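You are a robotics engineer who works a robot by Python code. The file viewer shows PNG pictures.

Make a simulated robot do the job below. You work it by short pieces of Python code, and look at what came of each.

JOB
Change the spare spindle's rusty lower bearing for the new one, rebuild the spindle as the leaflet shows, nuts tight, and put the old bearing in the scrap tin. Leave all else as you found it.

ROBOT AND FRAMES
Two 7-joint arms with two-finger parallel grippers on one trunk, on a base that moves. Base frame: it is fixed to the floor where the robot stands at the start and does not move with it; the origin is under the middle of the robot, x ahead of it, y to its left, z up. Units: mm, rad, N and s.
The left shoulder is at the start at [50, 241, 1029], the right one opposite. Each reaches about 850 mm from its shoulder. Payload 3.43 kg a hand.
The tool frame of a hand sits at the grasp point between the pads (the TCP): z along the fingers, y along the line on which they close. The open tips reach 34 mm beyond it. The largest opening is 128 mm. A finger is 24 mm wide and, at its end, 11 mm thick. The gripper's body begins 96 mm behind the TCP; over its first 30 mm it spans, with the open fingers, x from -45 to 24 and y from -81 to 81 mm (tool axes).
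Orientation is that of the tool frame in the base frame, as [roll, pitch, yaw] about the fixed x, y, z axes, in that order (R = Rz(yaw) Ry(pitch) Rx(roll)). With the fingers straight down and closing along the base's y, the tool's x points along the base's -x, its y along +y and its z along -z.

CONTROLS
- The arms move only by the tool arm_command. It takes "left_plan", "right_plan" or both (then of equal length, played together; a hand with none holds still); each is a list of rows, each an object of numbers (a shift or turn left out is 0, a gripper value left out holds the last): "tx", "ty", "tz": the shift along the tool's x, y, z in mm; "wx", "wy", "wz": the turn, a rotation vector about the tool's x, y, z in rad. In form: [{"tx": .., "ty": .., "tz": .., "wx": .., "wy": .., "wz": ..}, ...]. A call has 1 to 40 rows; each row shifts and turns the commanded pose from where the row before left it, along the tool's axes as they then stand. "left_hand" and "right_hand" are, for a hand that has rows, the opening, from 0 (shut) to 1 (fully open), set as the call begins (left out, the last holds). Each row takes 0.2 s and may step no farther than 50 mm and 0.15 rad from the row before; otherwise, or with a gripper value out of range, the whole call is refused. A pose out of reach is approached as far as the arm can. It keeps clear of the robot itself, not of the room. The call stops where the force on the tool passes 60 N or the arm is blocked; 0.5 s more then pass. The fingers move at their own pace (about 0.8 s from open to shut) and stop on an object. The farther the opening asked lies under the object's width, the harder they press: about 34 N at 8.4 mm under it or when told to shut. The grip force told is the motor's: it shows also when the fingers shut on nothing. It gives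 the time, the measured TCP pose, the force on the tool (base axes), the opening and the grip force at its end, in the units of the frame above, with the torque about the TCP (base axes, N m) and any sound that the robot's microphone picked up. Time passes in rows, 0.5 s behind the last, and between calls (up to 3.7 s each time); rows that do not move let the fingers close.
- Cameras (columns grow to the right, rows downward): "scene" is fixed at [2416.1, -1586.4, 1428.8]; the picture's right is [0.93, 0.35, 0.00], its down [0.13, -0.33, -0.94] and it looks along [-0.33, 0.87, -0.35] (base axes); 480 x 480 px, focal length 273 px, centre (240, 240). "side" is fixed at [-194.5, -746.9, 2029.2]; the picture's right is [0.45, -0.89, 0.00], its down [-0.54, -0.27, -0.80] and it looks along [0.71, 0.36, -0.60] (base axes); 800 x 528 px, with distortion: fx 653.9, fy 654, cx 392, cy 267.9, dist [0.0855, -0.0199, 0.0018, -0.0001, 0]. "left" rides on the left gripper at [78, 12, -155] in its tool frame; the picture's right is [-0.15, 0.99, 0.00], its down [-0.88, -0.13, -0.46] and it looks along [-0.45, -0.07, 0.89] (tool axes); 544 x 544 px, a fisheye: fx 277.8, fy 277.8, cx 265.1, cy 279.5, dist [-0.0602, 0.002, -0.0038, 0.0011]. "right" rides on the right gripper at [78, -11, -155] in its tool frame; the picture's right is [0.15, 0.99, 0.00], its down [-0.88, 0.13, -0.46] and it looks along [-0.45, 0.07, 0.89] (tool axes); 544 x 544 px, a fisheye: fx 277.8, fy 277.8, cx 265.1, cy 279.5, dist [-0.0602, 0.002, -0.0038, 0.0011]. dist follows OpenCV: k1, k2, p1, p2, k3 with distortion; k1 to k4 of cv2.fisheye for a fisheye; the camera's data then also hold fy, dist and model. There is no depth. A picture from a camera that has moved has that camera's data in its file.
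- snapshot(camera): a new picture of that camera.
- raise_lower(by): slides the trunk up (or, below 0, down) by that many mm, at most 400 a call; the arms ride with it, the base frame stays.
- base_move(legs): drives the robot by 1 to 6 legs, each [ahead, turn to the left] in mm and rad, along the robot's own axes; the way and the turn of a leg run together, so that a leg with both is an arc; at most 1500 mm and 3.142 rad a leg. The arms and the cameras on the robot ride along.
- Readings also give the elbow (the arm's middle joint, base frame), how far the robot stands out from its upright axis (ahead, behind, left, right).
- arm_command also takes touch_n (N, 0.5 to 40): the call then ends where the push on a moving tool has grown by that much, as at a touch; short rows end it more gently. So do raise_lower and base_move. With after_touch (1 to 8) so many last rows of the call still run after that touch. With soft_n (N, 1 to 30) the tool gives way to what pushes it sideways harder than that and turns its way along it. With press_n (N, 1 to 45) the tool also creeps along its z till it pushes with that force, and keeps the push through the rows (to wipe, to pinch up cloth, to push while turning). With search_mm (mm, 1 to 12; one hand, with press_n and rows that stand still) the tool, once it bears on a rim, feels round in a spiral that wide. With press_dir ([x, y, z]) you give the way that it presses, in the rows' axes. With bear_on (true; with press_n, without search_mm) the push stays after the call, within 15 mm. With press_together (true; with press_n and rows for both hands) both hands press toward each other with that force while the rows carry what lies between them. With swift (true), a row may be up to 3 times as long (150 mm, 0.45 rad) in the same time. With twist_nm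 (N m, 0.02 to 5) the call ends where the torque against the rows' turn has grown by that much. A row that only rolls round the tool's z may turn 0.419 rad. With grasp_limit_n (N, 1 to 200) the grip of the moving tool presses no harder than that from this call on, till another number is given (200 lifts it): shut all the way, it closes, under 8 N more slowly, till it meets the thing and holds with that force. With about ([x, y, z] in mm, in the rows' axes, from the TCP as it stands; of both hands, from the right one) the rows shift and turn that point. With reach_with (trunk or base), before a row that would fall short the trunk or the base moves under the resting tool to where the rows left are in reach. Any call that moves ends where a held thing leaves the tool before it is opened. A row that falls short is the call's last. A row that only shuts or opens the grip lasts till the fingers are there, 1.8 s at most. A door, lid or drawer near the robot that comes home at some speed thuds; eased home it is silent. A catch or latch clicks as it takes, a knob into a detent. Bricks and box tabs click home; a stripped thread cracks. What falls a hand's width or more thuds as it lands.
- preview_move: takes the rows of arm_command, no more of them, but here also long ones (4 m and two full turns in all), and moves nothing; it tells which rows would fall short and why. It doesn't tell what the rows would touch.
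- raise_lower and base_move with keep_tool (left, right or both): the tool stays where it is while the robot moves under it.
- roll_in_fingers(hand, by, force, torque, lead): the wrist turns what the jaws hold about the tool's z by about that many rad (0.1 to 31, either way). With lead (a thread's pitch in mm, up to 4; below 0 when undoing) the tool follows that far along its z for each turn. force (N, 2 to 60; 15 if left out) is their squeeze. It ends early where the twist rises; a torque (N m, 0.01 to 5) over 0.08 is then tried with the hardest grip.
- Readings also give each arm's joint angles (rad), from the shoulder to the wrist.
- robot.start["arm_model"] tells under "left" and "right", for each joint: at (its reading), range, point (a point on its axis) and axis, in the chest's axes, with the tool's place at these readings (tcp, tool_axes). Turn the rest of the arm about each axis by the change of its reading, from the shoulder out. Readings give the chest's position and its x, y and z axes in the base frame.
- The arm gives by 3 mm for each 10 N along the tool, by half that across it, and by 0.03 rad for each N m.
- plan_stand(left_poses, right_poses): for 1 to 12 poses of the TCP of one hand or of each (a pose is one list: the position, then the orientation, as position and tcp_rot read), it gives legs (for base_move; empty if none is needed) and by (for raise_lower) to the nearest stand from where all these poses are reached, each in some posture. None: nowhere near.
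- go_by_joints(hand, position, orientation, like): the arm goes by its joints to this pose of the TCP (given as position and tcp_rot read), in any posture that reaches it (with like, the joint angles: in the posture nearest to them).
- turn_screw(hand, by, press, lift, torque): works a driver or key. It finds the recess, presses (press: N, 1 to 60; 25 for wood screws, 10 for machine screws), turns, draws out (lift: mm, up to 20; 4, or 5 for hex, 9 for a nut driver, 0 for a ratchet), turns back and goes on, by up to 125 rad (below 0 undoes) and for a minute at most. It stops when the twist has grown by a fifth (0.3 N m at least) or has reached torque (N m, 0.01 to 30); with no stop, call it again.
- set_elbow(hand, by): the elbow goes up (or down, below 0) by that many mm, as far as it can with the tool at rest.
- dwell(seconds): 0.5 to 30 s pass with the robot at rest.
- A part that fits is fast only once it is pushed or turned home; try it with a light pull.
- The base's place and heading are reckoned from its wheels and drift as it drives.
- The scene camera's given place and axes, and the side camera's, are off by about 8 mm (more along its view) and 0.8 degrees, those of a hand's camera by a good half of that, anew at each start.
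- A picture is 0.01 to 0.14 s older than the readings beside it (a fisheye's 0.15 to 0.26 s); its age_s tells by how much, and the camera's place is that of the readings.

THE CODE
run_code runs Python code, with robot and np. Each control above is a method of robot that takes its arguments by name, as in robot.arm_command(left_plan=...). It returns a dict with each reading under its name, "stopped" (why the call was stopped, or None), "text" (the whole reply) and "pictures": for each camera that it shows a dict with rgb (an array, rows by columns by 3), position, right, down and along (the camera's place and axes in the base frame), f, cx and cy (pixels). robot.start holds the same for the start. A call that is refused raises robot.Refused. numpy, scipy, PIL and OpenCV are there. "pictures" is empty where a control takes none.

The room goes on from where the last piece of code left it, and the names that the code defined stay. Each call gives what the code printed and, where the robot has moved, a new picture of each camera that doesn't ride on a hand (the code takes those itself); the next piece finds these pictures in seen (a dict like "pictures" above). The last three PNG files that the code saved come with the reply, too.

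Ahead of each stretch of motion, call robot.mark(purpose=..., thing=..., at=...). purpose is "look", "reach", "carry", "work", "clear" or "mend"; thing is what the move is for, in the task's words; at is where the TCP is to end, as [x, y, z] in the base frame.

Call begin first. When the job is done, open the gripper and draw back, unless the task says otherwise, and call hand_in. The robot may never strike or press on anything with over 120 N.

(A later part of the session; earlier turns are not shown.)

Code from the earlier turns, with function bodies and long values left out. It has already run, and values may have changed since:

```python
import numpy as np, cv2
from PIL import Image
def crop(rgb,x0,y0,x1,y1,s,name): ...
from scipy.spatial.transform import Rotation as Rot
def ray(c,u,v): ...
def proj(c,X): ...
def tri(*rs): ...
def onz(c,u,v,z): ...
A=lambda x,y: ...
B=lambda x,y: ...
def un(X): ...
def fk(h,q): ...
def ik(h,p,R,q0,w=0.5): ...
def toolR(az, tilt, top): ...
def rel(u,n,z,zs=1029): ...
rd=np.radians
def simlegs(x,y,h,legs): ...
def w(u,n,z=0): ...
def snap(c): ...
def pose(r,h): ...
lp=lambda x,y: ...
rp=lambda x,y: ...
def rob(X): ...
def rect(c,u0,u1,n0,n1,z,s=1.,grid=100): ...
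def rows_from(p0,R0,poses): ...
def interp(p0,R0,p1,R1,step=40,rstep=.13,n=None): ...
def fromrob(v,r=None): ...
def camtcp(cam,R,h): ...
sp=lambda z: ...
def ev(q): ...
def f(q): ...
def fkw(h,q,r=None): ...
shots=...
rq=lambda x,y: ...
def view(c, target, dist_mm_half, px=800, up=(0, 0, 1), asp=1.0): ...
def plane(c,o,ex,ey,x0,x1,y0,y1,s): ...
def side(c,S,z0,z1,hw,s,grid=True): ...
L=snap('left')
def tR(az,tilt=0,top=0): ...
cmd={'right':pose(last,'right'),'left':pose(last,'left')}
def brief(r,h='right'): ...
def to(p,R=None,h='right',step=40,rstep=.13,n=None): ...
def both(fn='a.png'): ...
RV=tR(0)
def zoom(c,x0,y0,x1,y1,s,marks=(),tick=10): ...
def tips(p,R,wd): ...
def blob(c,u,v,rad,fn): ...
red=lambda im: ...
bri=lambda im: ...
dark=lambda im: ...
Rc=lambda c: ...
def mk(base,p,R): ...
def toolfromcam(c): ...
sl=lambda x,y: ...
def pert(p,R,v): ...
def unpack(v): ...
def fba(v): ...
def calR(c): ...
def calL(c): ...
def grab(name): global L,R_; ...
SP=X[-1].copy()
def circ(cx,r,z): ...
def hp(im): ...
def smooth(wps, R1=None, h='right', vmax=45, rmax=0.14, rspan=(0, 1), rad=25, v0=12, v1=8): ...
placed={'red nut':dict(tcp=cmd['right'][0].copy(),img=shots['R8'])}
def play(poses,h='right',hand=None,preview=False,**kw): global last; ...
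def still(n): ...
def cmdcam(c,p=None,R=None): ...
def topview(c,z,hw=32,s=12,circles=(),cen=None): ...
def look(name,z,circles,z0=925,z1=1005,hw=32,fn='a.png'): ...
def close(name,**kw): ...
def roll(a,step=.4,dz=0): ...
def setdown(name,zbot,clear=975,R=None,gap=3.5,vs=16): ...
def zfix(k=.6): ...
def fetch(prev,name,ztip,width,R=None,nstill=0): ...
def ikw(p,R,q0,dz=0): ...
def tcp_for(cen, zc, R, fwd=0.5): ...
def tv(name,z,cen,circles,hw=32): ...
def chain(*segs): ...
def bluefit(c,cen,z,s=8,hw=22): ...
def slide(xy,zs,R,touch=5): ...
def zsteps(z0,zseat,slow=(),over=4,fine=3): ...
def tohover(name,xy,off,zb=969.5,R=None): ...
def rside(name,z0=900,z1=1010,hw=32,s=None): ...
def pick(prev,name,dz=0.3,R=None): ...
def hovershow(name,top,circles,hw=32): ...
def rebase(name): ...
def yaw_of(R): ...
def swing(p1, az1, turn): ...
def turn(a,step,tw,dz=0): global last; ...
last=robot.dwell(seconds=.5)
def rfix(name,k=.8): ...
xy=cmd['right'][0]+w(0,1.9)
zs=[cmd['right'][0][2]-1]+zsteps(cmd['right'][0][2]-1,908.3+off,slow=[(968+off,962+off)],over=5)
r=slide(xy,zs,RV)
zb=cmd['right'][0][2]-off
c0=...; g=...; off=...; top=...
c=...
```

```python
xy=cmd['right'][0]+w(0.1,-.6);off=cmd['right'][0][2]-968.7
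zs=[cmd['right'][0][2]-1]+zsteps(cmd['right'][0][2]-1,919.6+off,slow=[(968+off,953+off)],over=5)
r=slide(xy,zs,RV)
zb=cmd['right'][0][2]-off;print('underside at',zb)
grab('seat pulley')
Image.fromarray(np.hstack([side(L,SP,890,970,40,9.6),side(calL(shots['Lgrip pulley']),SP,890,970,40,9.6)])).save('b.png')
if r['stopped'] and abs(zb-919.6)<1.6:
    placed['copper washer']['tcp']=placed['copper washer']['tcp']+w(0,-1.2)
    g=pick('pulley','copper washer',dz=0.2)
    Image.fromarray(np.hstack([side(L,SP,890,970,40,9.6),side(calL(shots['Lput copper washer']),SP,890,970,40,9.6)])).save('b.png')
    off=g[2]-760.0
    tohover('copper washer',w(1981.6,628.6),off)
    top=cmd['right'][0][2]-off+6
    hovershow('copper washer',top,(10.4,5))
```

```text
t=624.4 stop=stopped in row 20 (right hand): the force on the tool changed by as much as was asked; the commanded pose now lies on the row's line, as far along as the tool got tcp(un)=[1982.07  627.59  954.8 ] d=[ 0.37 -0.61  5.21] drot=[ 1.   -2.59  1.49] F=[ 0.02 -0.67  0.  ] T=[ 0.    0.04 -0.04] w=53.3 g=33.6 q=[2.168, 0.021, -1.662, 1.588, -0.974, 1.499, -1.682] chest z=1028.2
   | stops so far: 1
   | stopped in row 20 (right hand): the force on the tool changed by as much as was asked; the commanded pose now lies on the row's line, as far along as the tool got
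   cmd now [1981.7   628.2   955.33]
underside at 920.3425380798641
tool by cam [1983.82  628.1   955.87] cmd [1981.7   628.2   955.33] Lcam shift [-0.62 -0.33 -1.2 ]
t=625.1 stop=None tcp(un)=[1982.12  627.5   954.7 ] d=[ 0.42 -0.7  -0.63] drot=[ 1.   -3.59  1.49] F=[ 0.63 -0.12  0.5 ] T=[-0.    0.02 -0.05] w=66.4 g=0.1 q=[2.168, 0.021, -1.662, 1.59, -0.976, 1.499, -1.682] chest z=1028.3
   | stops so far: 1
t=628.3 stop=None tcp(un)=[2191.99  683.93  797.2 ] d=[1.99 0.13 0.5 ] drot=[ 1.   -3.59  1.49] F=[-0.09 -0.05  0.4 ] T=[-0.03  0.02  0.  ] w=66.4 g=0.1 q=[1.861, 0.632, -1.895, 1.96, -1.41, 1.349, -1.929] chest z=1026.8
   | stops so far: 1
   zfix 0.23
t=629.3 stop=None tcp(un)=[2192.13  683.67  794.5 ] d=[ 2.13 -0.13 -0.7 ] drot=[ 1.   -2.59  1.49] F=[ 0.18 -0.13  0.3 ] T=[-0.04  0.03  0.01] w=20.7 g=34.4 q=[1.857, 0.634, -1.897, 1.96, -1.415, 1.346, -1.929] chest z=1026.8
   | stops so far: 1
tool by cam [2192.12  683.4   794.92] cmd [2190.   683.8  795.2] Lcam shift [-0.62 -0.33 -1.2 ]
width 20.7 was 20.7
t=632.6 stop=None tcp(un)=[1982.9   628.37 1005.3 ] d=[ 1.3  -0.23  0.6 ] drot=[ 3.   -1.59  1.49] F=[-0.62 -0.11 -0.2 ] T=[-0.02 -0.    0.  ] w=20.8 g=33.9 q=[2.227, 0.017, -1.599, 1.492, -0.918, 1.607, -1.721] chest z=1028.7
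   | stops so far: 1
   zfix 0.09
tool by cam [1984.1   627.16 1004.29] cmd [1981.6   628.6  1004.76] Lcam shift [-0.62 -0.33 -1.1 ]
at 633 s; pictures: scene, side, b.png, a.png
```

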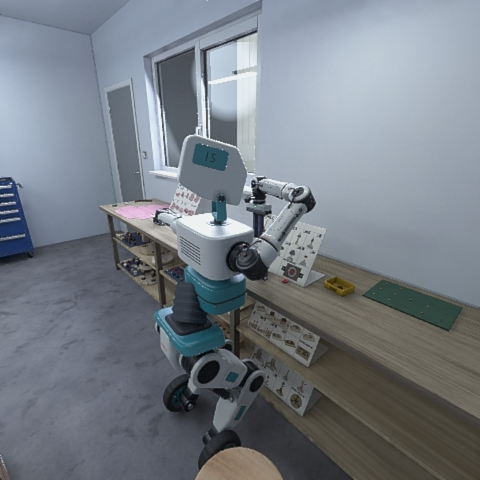

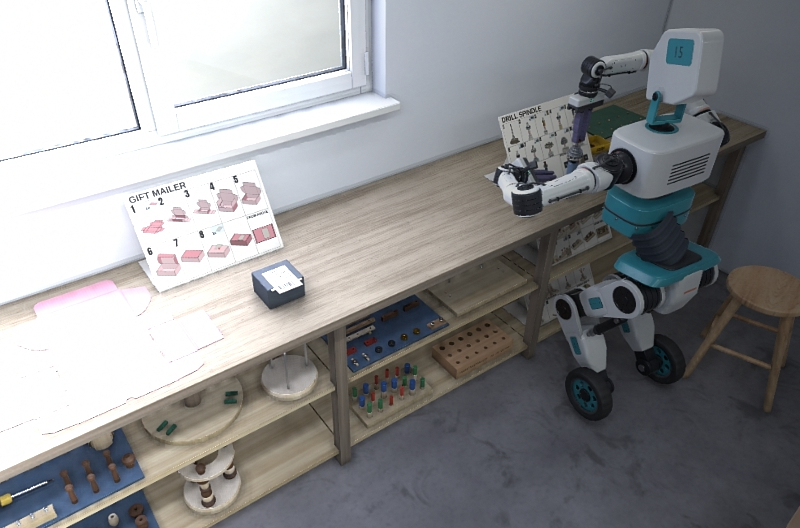

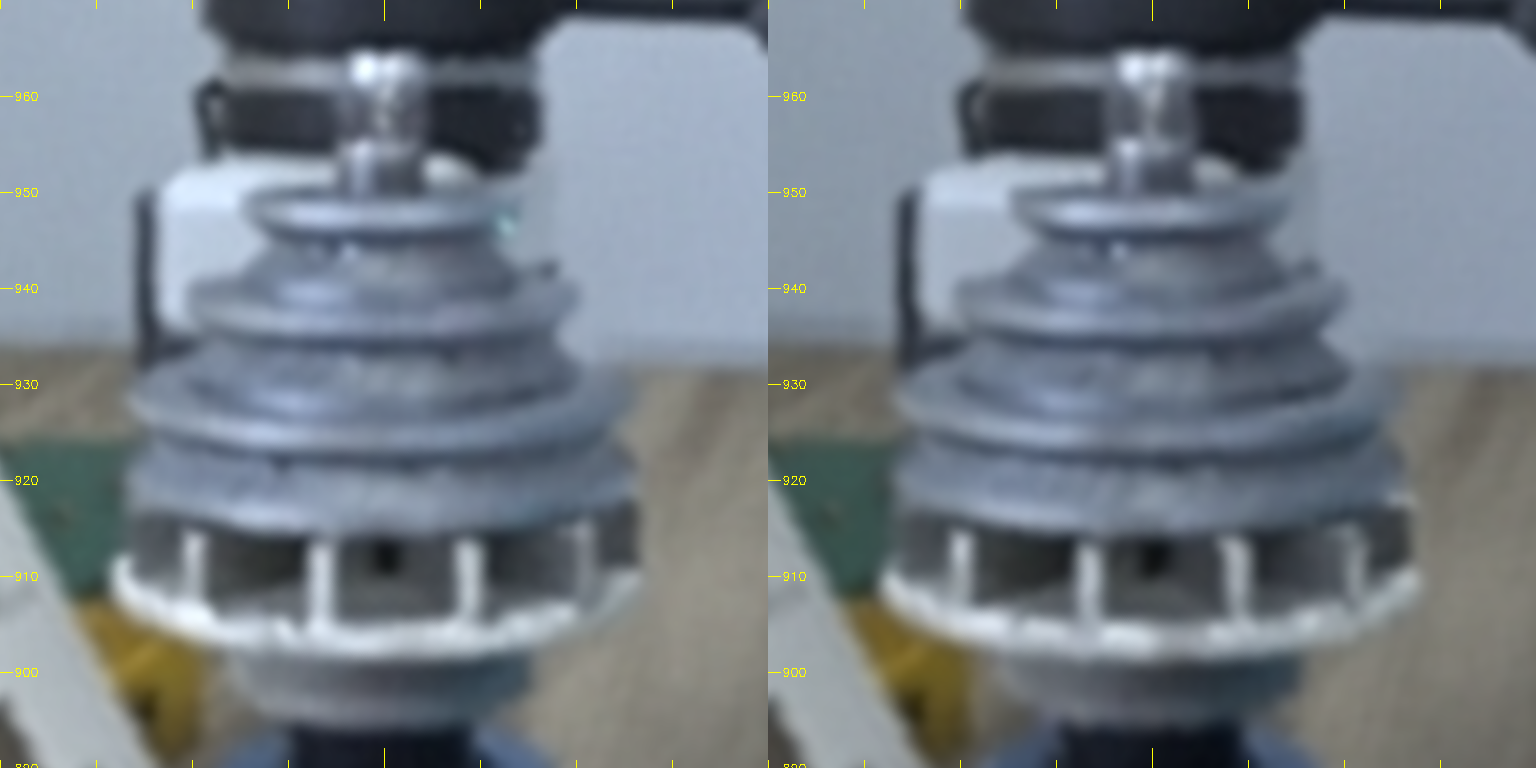

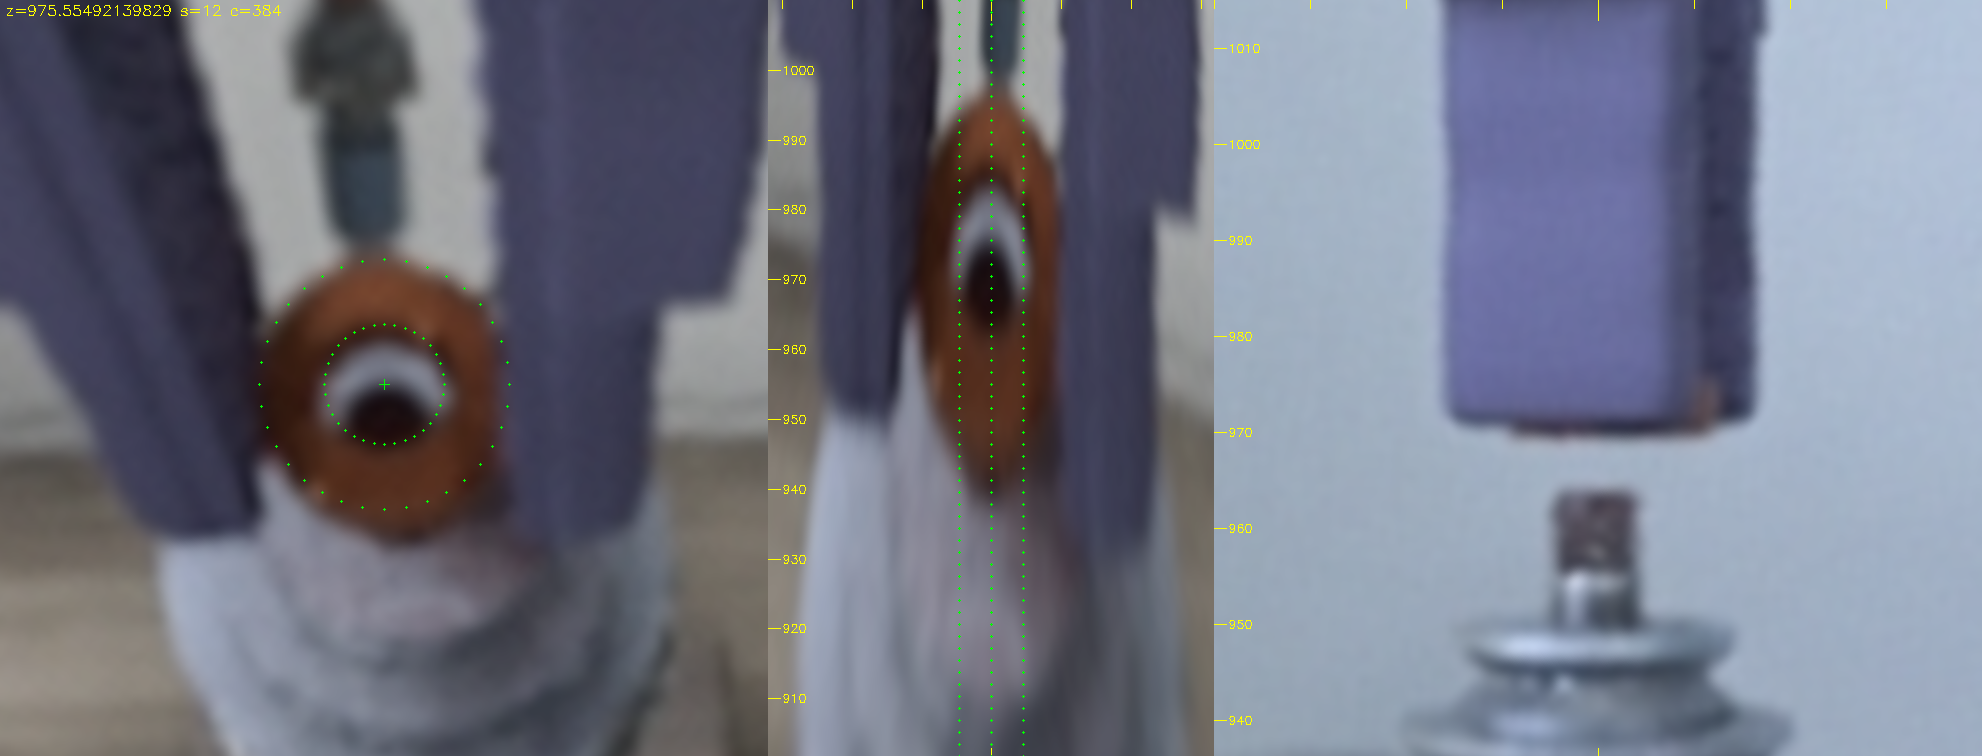

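```python
xy=cmd['right'][0]+w(-.6,1.7);off=cmd['right'][0][2]-969.4
zs=[cmd['right'][0][2]-1]+zsteps(cmd['right'][0][2]-1,949.7+off,slow=[(968+off,950+off)],over=5)
r=slide(xy,zs,RV)
zb=cmd['right'][0][2]-off;print('underside at',zb)
grab('seat washer')
if r['stopped'] and abs(zb-949.7)<1.6:
    placed['red nut'].update(width=28.6,zbot=955.7,tcp=placed['red nut']['tcp']+w(-.5,.8))
    g=pick('copper washer','red nut',dz=0.0)
    Image.fromarray(np.hstack([side(L,SP,890,970,40,9.6),side(calL(shots['L8']),SP,890,970,40,9.6)])).save('b.png')
    off=g[2]-759.8
    tohover('red nut',w(1981.0,629.6),off,zb=969)
    top=cmd['right'][0][2]-off+14
    hovershow('red nut',top,(14.4,5))
```

```text
t=635.9 stop=stopped in row 14 (right hand): the force on the tool changed by as much as was asked; the commanded pose now lies on the row's line, as far along as the tool got tcp(un)=[1981.86  629.06  984.  ] d=[ 0.86 -1.24  3.94] drot=[ 2.   -1.59  1.49] F=[-0.92 -0.6   0.  ] T=[ 0.   -0.01 -0.03] w=20.8 g=34.5 q=[2.196, 0.017, -1.618, 1.525, -0.948, 1.571, -1.707] chest z=1028.7
   | stops so far: 1
   | stopped in row 14 (right hand): the force on the tool changed by as much as was asked; the commanded pose now lies on the row's line, as far along as the tool got
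   cmd now [1981.    630.3   983.97]
underside at 948.6110669191507
tool by cam [1981.88  629.45  983.94] cmd [1981.    630.3   983.97] Lcam shift [-0.62 -0.33 -1.2 ]
t=636.6 stop=None tcp(un)=[1981.86  629.06  984.  ] d=[ 0.86 -1.24  0.03] drot=[ 2.   -1.59  1.49] F=[-0.57 -0.64 -0.3 ] T=[0.01 0.02 0.  ] w=41.8 g=0.1 q=[2.196, 0.017, -1.618, 1.525, -0.948, 1.571, -1.707] chest z=1028.7
   | stops so far: 1
t=639.5 stop=None tcp(un)=[2125.82  686.12  800.8 ] d=[1.32 0.32 2.3 ] drot=[ 2.   -3.59  1.48] F=[-0.25 -0.59  0.  ] T=[ 0.02 -0.02  0.  ] w=41.8 g=0.1 q=[1.852, 0.424, -1.874, 1.864, -1.377, 1.328, -1.822] chest z=1031.1
   | stops so far: 1
   zfix 2.08
t=640.4 stop=None tcp(un)=[2126.24  685.33  796.3 ] d=[ 1.74 -0.47 -0.7 ] drot=[ 3.   -1.59  1.49] F=[-0.32  0.17  1.3 ] T=[-0.02  0.01  0.  ] w=28.6 g=34.0 q=[1.861, 0.419, -1.894, 1.864, -1.372, 1.309, -1.824] chest z=1031.3
   | stops so far: 1
tool by cam [2125.83  686.02  796.52] cmd [2124.5  685.8  797. ] Lcam shift [-0.62 -0.33 -1.2 ]
width 28.6 was 28.6
t=643.3 stop=None tcp(un)=[1981.19  628.82 1007.1 ] d=[ 0.19 -0.78  0.9 ] drot=[ 2.   -3.59  1.48] F=[-0.14  0.04  0.4 ] T=[-0.03 -0.01 -0.01] w=28.6 g=33.6 q=[2.222, 0.012, -1.595, 1.485, -0.923, 1.614, -1.723] chest z=1029.4
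   | stops so far: 1
   zfix -0.09
tool by cam [1982.85  629.32 1005.12] cmd [1981.    629.6  1006.15] Lcam shift [-0.62 -0.33 -1.3 ]
at 643 s; pictures: scene, side, b.png, a.png
```

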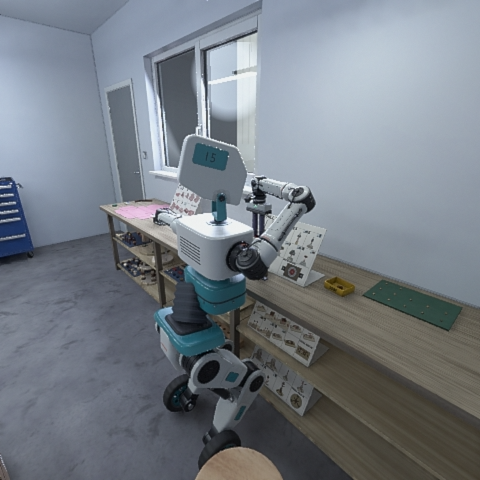

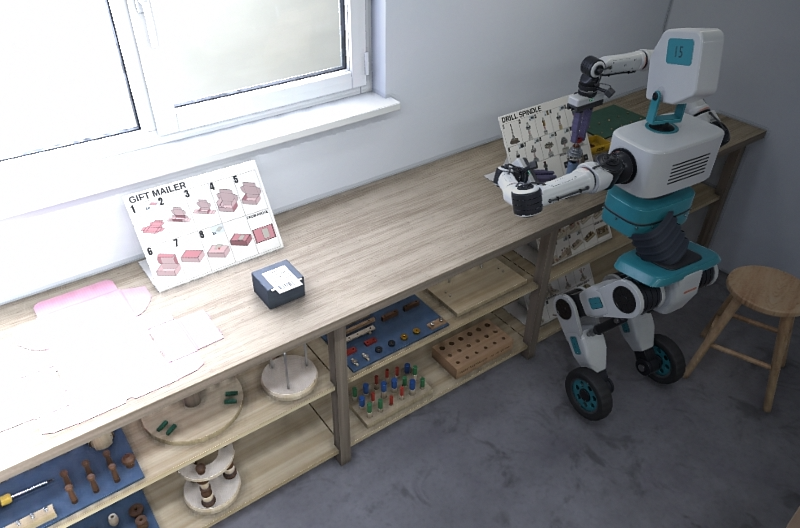

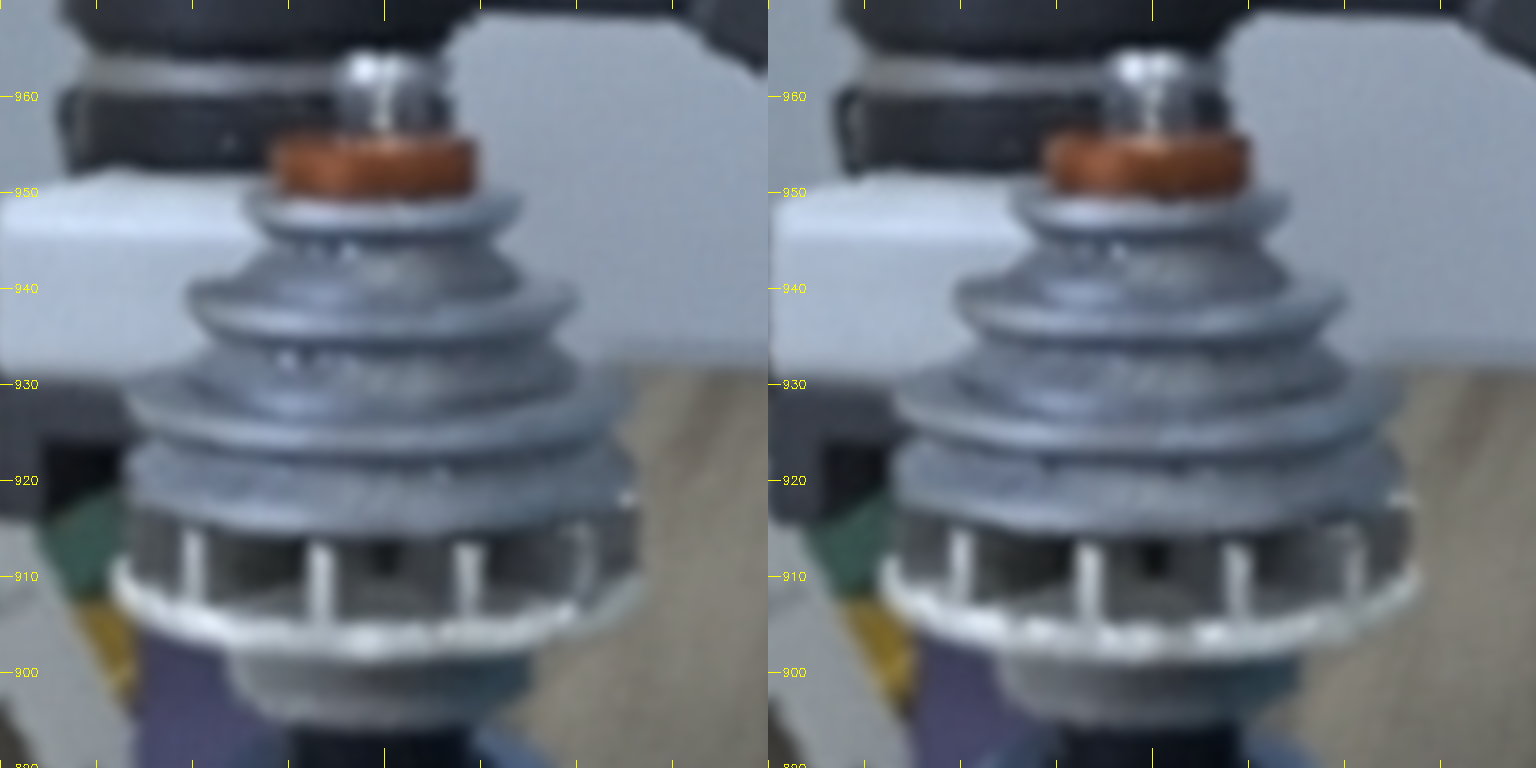

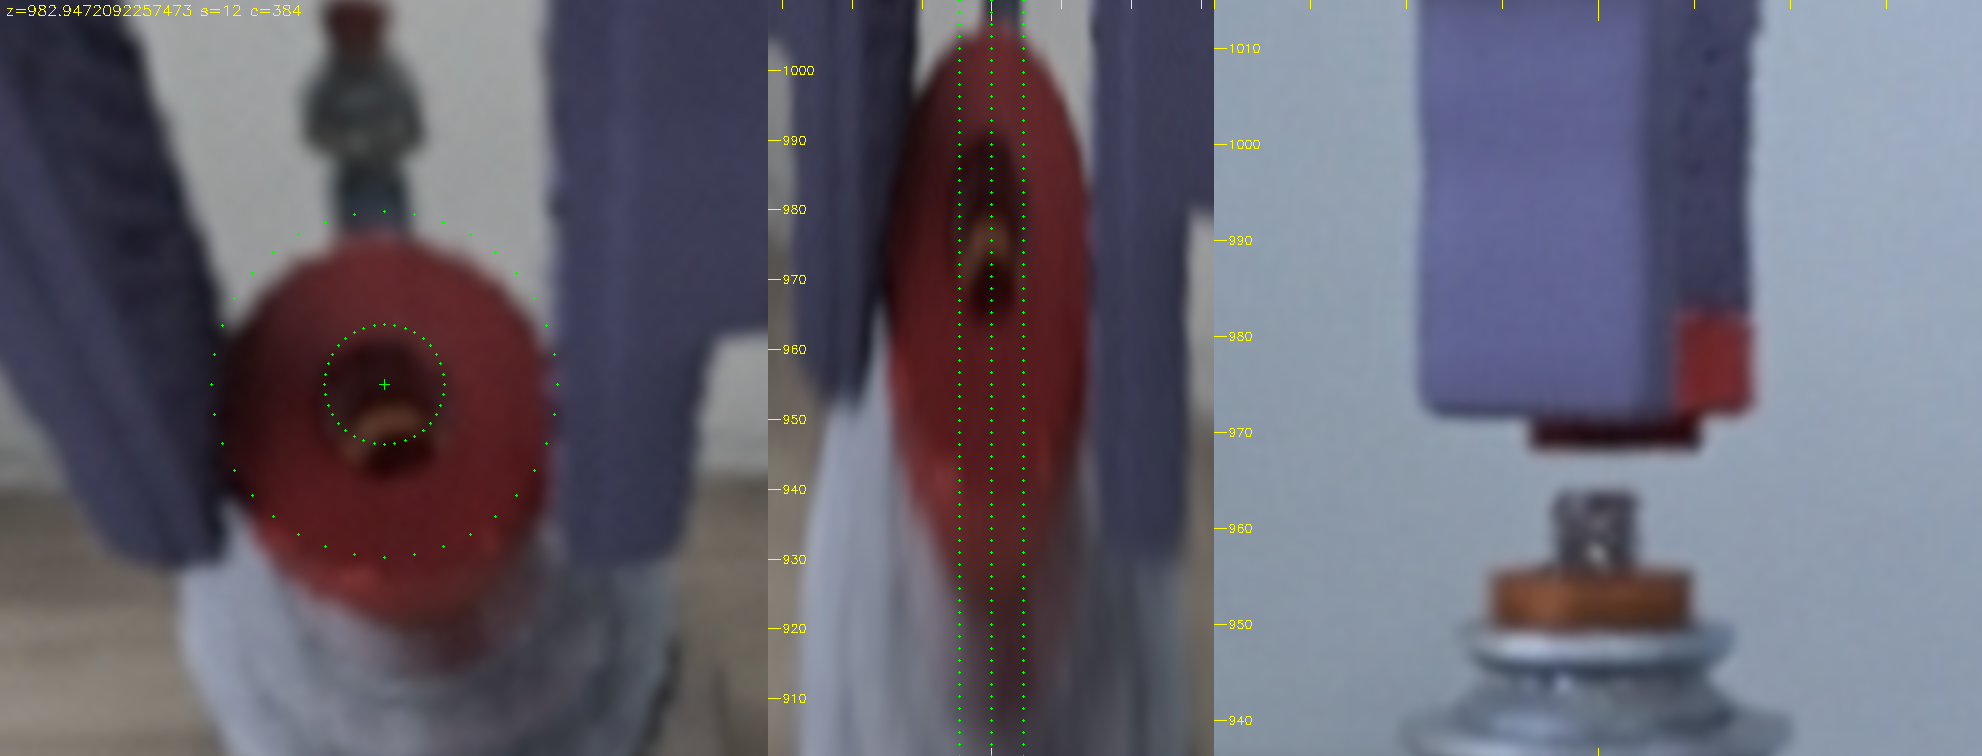

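```python
nutoff=w(0,-1.9)
xy=cmd['right'][0]+w(-.3,2.0);off=cmd['right'][0][2]-968.2
z0=cmd['right'][0][2]
r=slide(xy,[z0-1]+[z0-2-i for i in range(1,12)],RV,touch=4)
zb=cmd['right'][0][2]-off;print('underside at',zb)
look('start red',zb+14,(14.4,5),z0=925,z1=1005)
```

```text
t=645.9 stop=stopped in row 10 (right hand): the force on the tool changed by as much as was asked; the commanded pose now lies on the row's line, as far along as the tool got tcp(un)=[1981.66  629.86  997.3 ] d=[ 0.96 -1.74  4.15] drot=[ 2.   -3.59  1.48] F=[ 0.01 -0.45 -0.7 ] T=[ 0.01 -0.03 -0.01] w=28.6 g=34.1 q=[2.208, 0.012, -1.602, 1.494, -0.937, 1.6, -1.721] chest z=1029.4
   | stops so far: 1
   | stopped in row 10 (right hand): the force on the tool changed by as much as was asked; the commanded pose now lies on the row's line, as far along as the tool got
   cmd now [1980.7   631.6   997.82]
underside at 959.8733476555947
tool by cam [1982.07  630.95  998.34] cmd [1980.7   631.6   997.82] Lcam shift [-0.62 -0.33 -1.2 ]
at 646 s; pictures: scene, side, a.png
```

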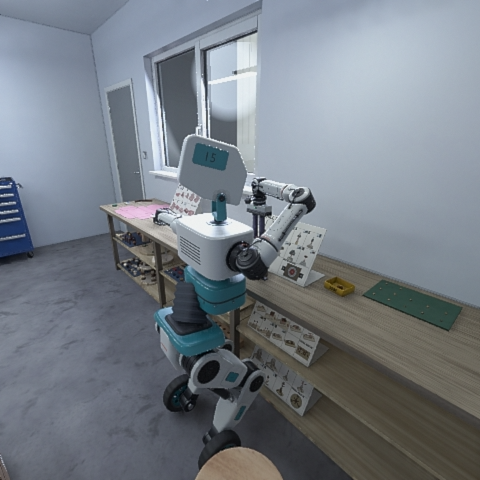

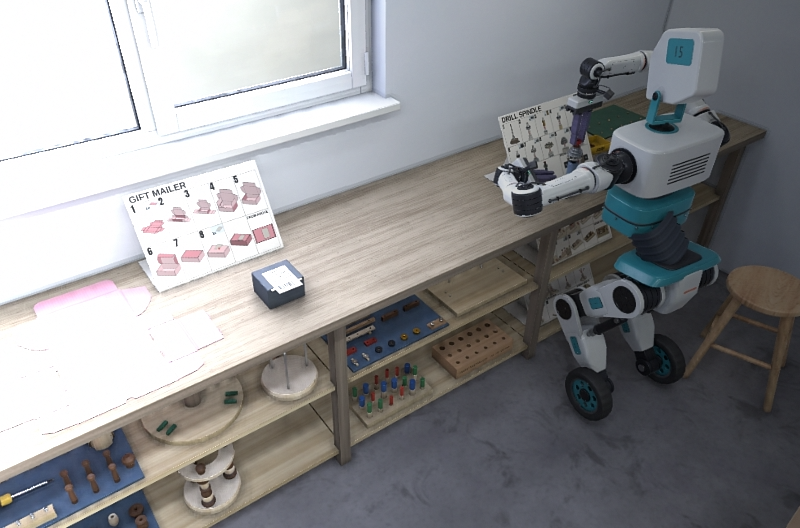

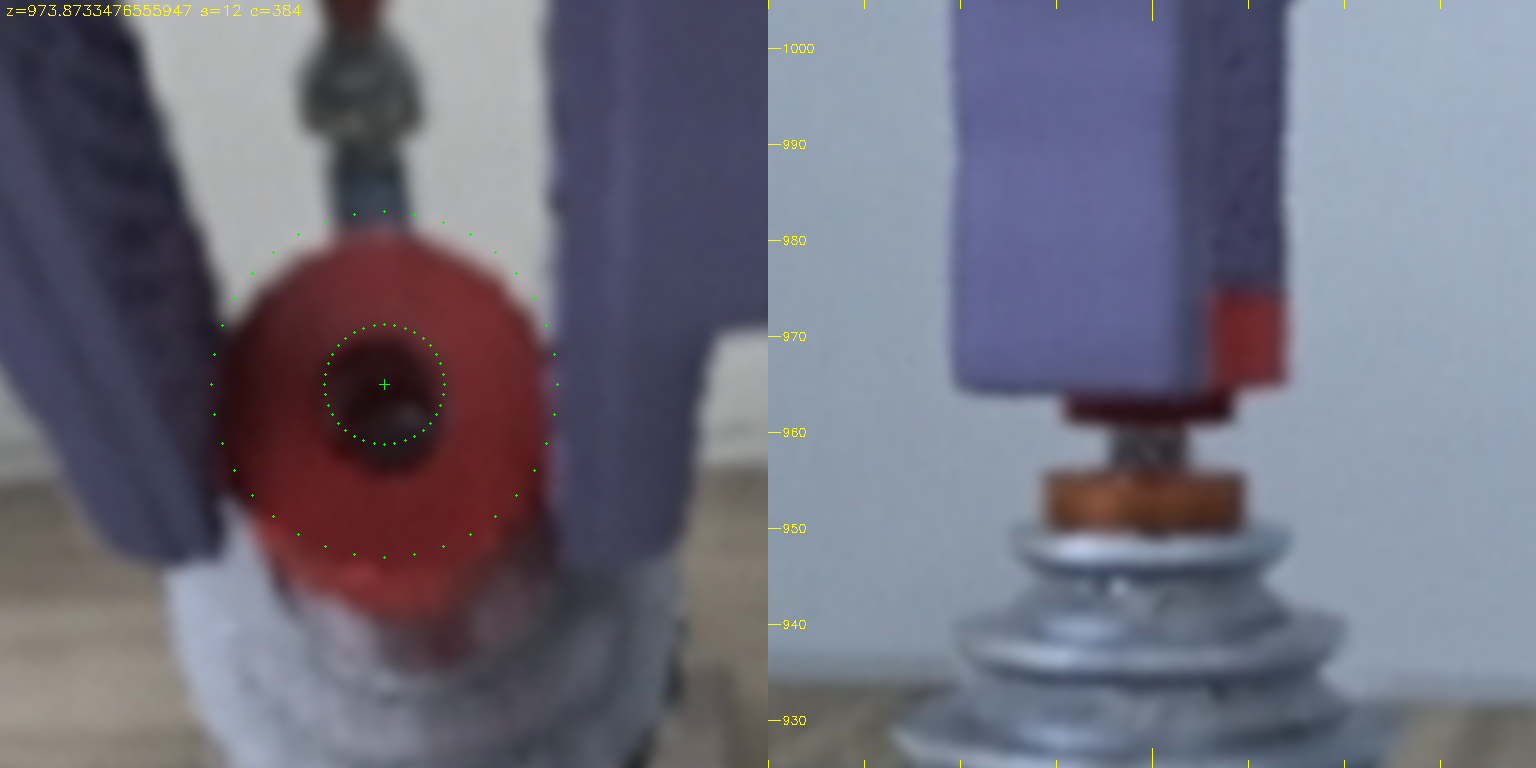

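```python
robot.mark(purpose='work',thing='red nut',at=(c0+[0,0,992]).tolist())
p0,R0=cmd['right'];cen=p0+nutoff;A=3.1;n=21;pl=[]
for i in range(1,n+1):
    a=A*i/n;Rz=Rot.from_euler('z',-a).as_matrix()
    pl.append((cen-Rz@nutoff+[0,0,-.7*min(1,i/2)-1.5*a/(2*np.pi)],Rz@R0))
r=play(pl+[pl[-1]],twist_nm=.25)
look('red1',974,(14.4,5),z0=925,z1=1005)
```

```text
t=650.4 stop=None tcp(un)=[1981.17  627.79  996.9 ] d=[ 0.39 -0.01  0.52] drot=[0.93 1.63 1.3 ] F=[-1.07 -0.34  0.7 ] T=[-0.02  0.02  0.01] w=28.6 g=33.6 q=[2.635, -0.098, -2.075, 1.513, -0.41, 1.306, 1.035] chest z=1029.7
   | stops so far: 1
tool by cam [1981.1   627.52  997.73] cmd [1980.78  627.8   996.38] Lcam shift [-0.71 -0.38 -1.2 ]
at 650 s; pictures: scene, side, a.png
```

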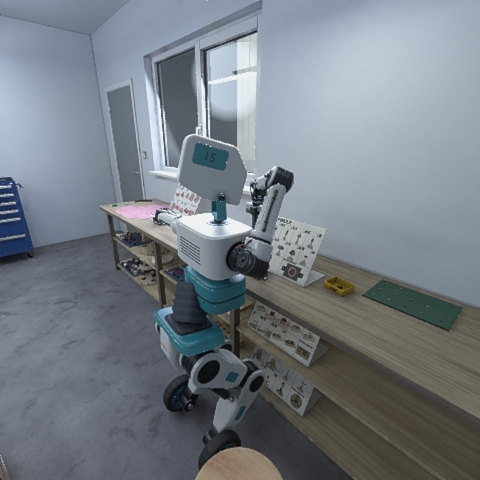

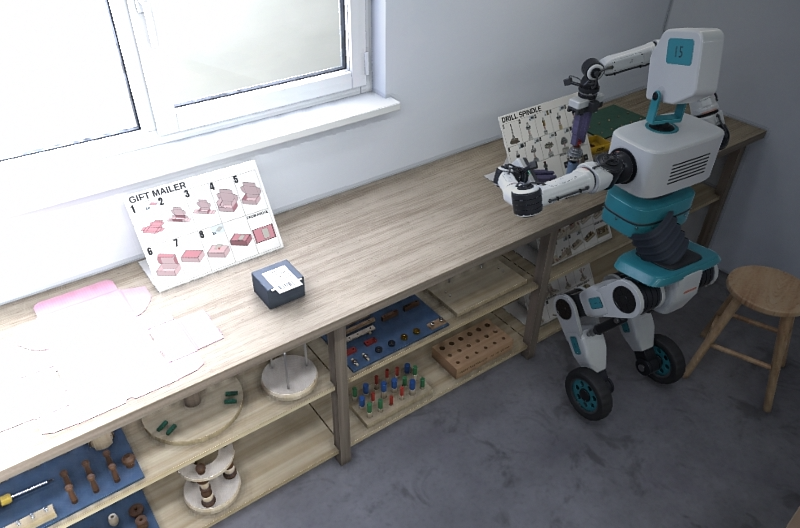

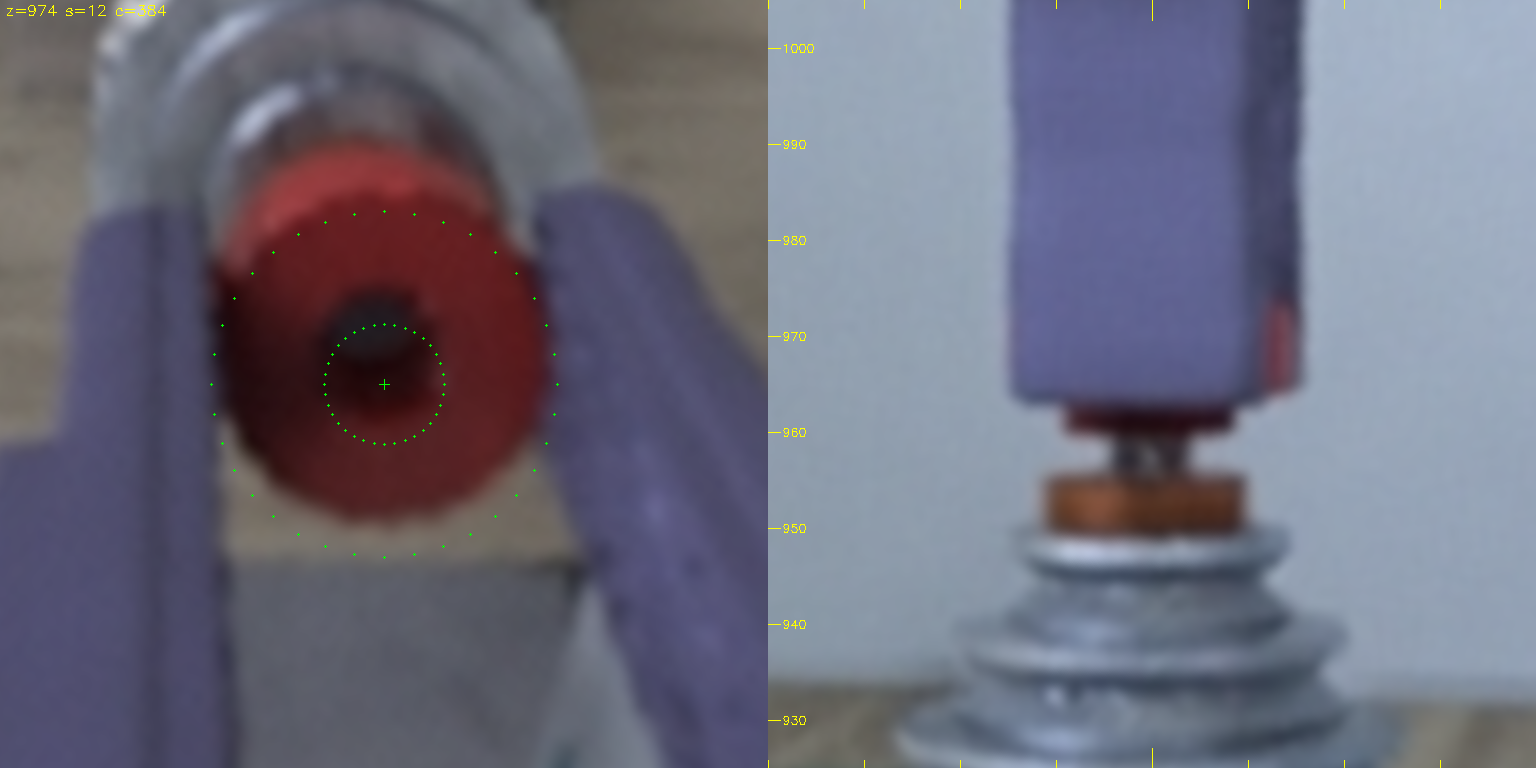

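```python
cN=w(1980.7,629.9)
play(still(2),hand=42/128)
pl=swing(cN+[0,0,996.3],20,-(3.1+rd(20)))
play(pl+[pl[-1]]*2)
look('red2',973.5,(14.4,5),z0=925,z1=1005,fn='b.png')
last=robot.roll_in_fingers(hand='right',by=14.5,force=15,lead=1.5);brief(last)
grab('red3')
Image.fromarray(np.hstack([side(L,SP,925,1005,40,9.6),side(calL(shots['L4']),SP,925,1005,40,9.6)])).save('a.png')
```

```text
t=651.1 stop=None tcp(un)=[1982.85  626.76  997.1 ] d=[ 2.07 -1.05  0.72] drot=[0.93 1.63 1.3 ] F=[ 0.75  0.51 -0.3 ] T=[ 0.01  0.02 -0.02] w=42.6 g=0.0 q=[2.634, -0.098, -2.077, 1.513, -0.41, 1.306, 1.031] chest z=1029.7
   | stops so far: 1
t=653.7 stop=None tcp(un)=[1982.39  629.34  996.7 ] d=[ 1.69 -0.56  0.4 ] drot=[ 1.14 -0.21  1.42] F=[-0.17 -0.32 -0.7 ] T=[-0.    0.01  0.01] w=42.6 g=0.0 q=[2.098, 0.012, -1.478, 1.503, -1.051, 1.691, -2.0] chest z=1029.8
   | stops so far: 1
tool by cam [1981.96  629.66  997.21] cmd [1980.7  629.9  996.3] Lcam shift [-0.62 -0.33 -1.2 ]
t=702.8 stop=None tcp(un)=[1981.62  629.72  993.5 ] d=[ 0.92 -0.18 -2.8 ] drot=[    5.67   -12.26 -1953.77] F=[ 0.5 -0.3 -0.1] T=[ 0.05 -0.05 -0.03] w=44.9 g=0.1 q=[2.025, -0.003, -1.41, 1.497, -1.117, 1.756, -0.012] chest z=1029.8
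   | stops so far: 1
   | fingers rolled: 14.504
   | strokes: 6
tool by cam [1981.21  629.52  993.73] cmd [1980.7  629.9  996.3] Lcam shift [-0.62 -0.33 -1.2 ]
at 703 s; pictures: scene, side, b.png, a.png
```

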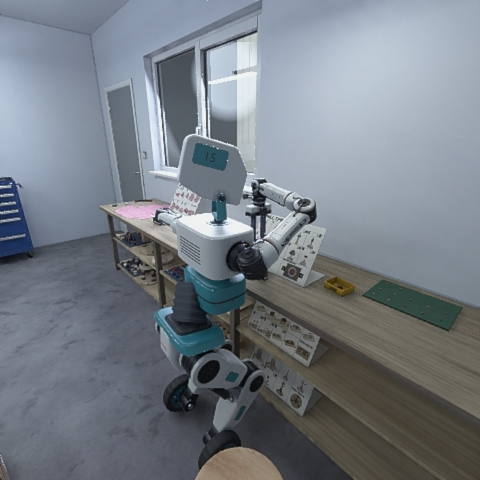

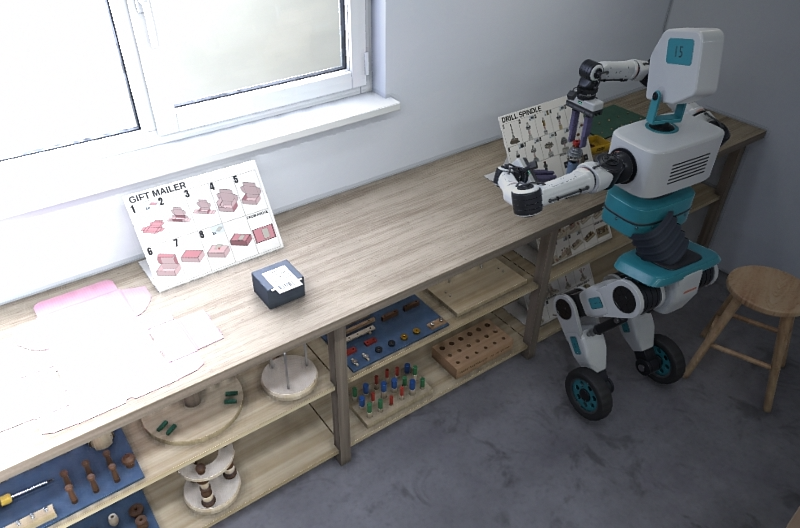

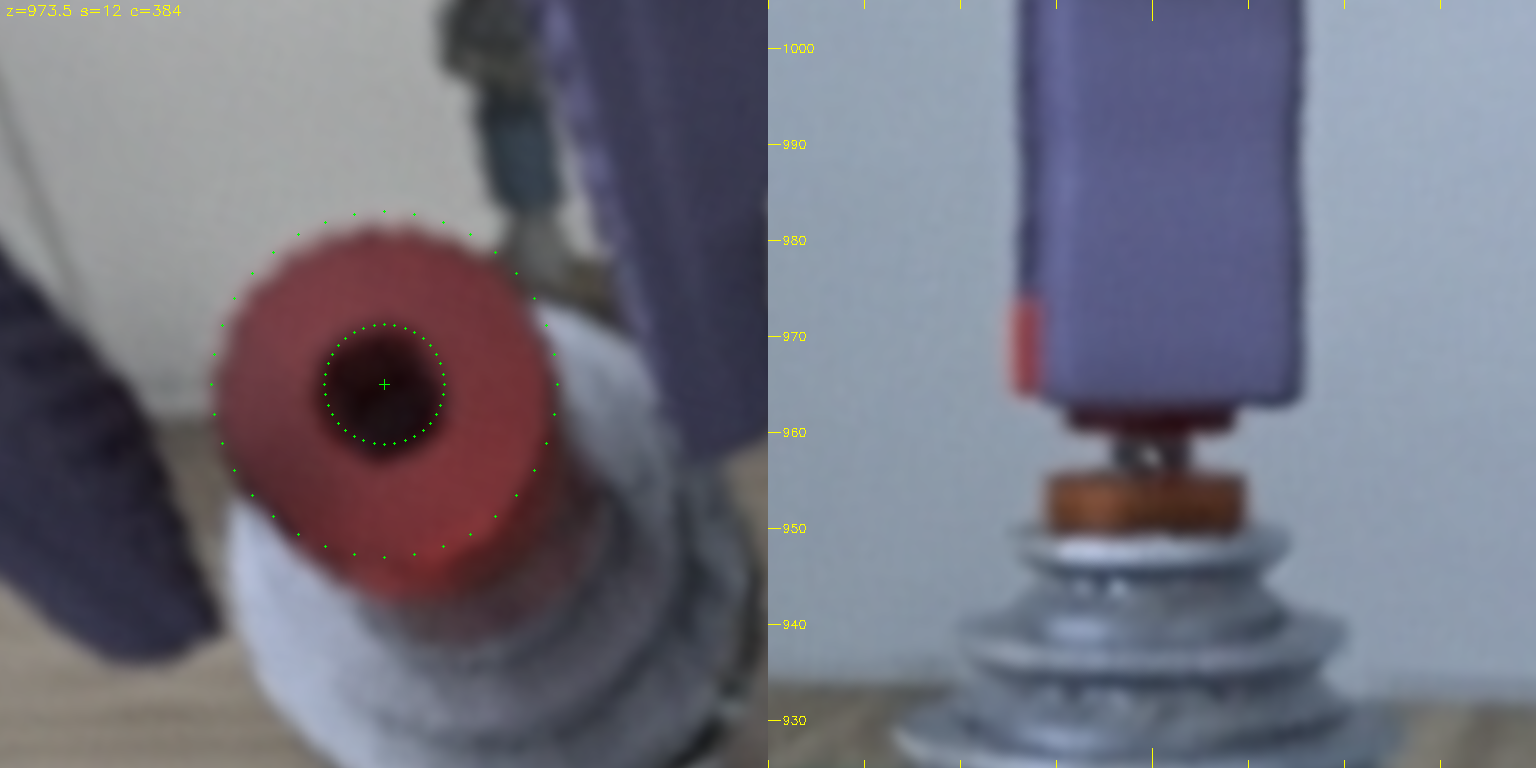

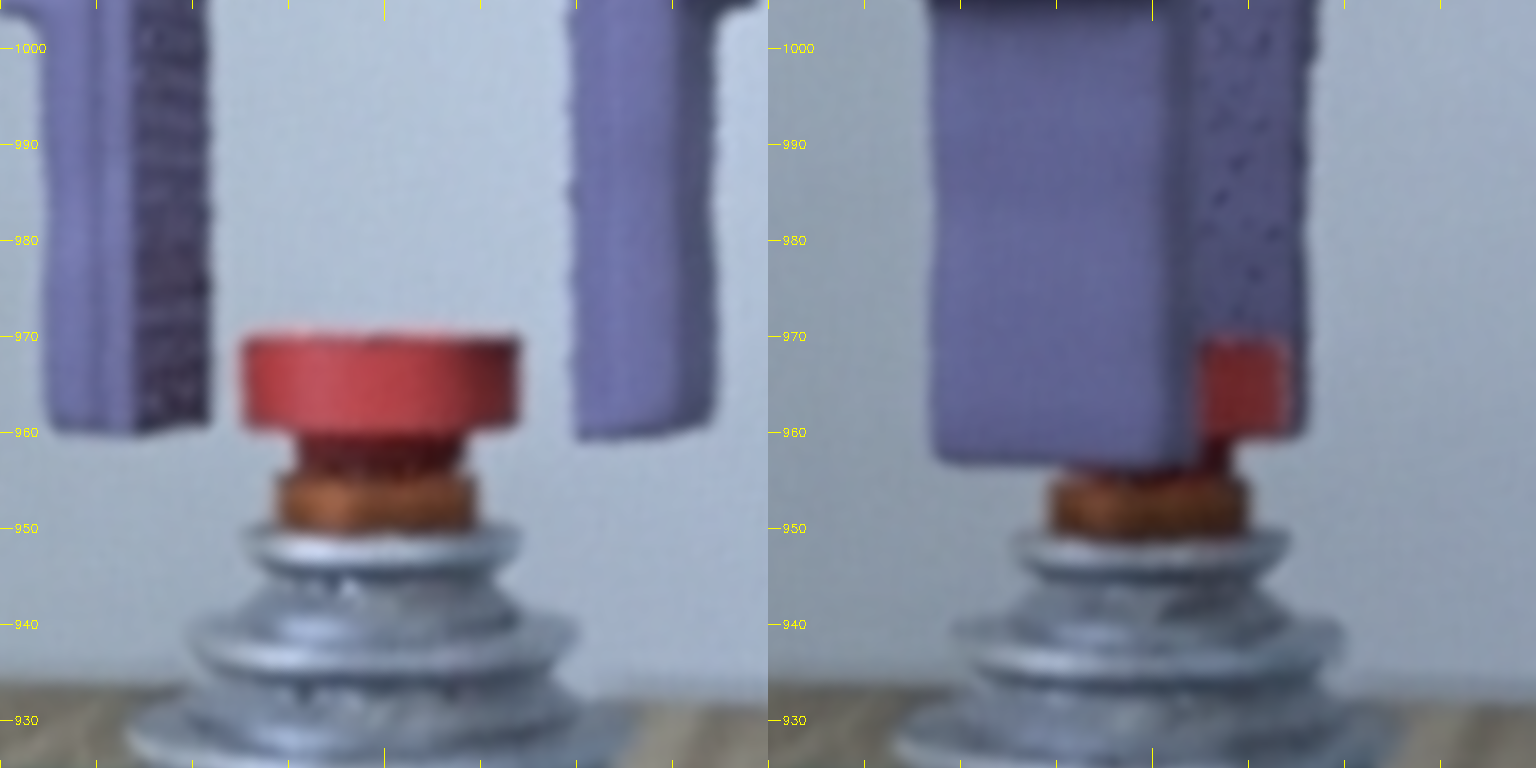

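```python
rebase('red3');az=yaw_of(cmd['right'][1]);print(az)
shots['Rred3']['cmd']=cmd['right']
Image.fromarray(topview(shots['Rred3'],970,32,12,(14.4,5))).save('b.png')
c=cmdcam(shots['Rred3']);b=blob(c,*proj(c,cmd['right'][0]*[1,1,0]+[0,0,970])[0],26,red);print(un(onz(c,*b,966)-cmd['right'][0]))
play([(cmd['right'][0]+[0,0,-1.0],tR(az))]*3,hand=0,grasp_limit_n=200)
r=turn(2.4,.06,.36,dz=-.5)
```

```text
z axis [   9.72   -5.05 -999.94]
-92.04374189287401
[ -1.03   0.14 -27.61]
t=703.9 stop=None tcp(un)=[1981.18  629.26  993.4 ] d=[-0.23 -0.36  0.79] drot=[-0.26  4.01 -1.23] F=[-0.33 -1.08 -0.1 ] T=[ 0.13 -0.03  0.01] w=28.3 g=33.7 q=[2.021, 0.009, -1.407, 1.517, -1.124, 1.742, -0.005] chest z=1029.8
   | stops so far: 1
turned 1.263
t=710.5 stop=stopped in row 23 (right hand): the torque grew by the amount asked; the commanded pose is now the measured one tcp(un)=[1981.14  629.13  993.1 ] d=[0. 0. 0.] drot=[0. 0. 0.] F=[-0.44 -0.23 -0.6 ] T=[-0.01  0.04 -0.31] w=28.3 g=34.4 q=[2.162, 0.017, -1.564, 1.515, -0.983, 1.618, 1.185] chest z=1029.8
   | stops so far: 1
   | stopped in row 23 (right hand): the torque grew by the amount asked; the commanded pose is now the measured one
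at 710 s; pictures: scene, side, b.png
```

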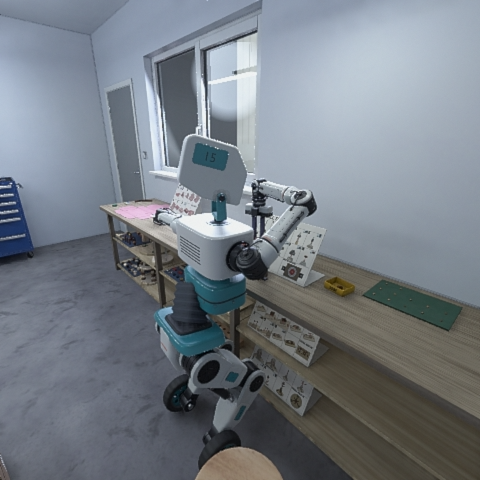

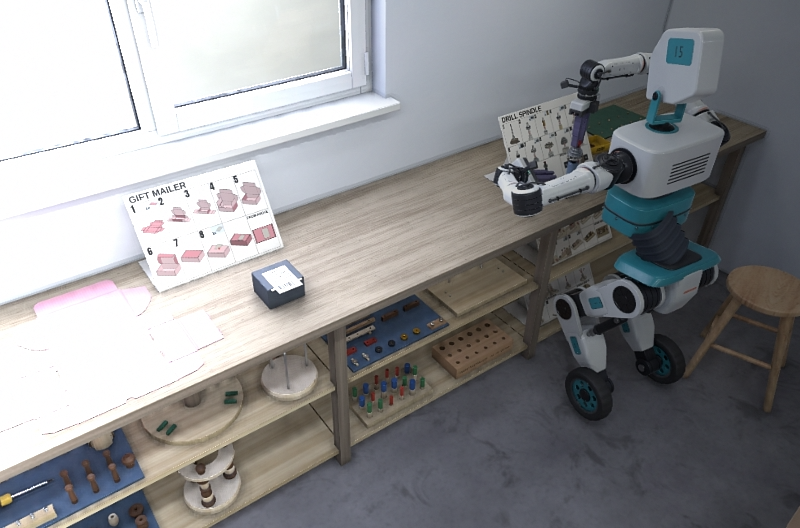

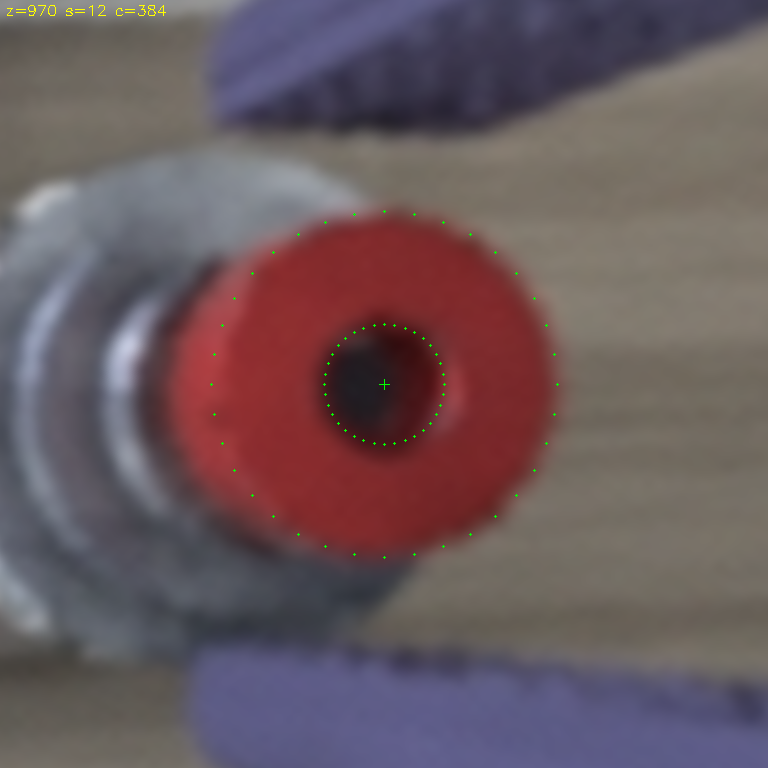

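```python
r=turn(.09,.03,1.1)
```

```text
t=711.3 stop=None tcp(un)=[1981.19  629.04  993.1 ] d=[ 0.05 -0.09  0.  ] drot=[ 2.51 -2.66 23.99] F=[-0.19  0.35  0.  ] T=[-0.03  0.01  0.47] w=28.7 g=34.5 q=[2.171, 0.017, -1.573, 1.517, -0.974, 1.611, 1.246] chest z=1029.8
   | stops so far: 1
at 711 s; pictures: scene, side
```

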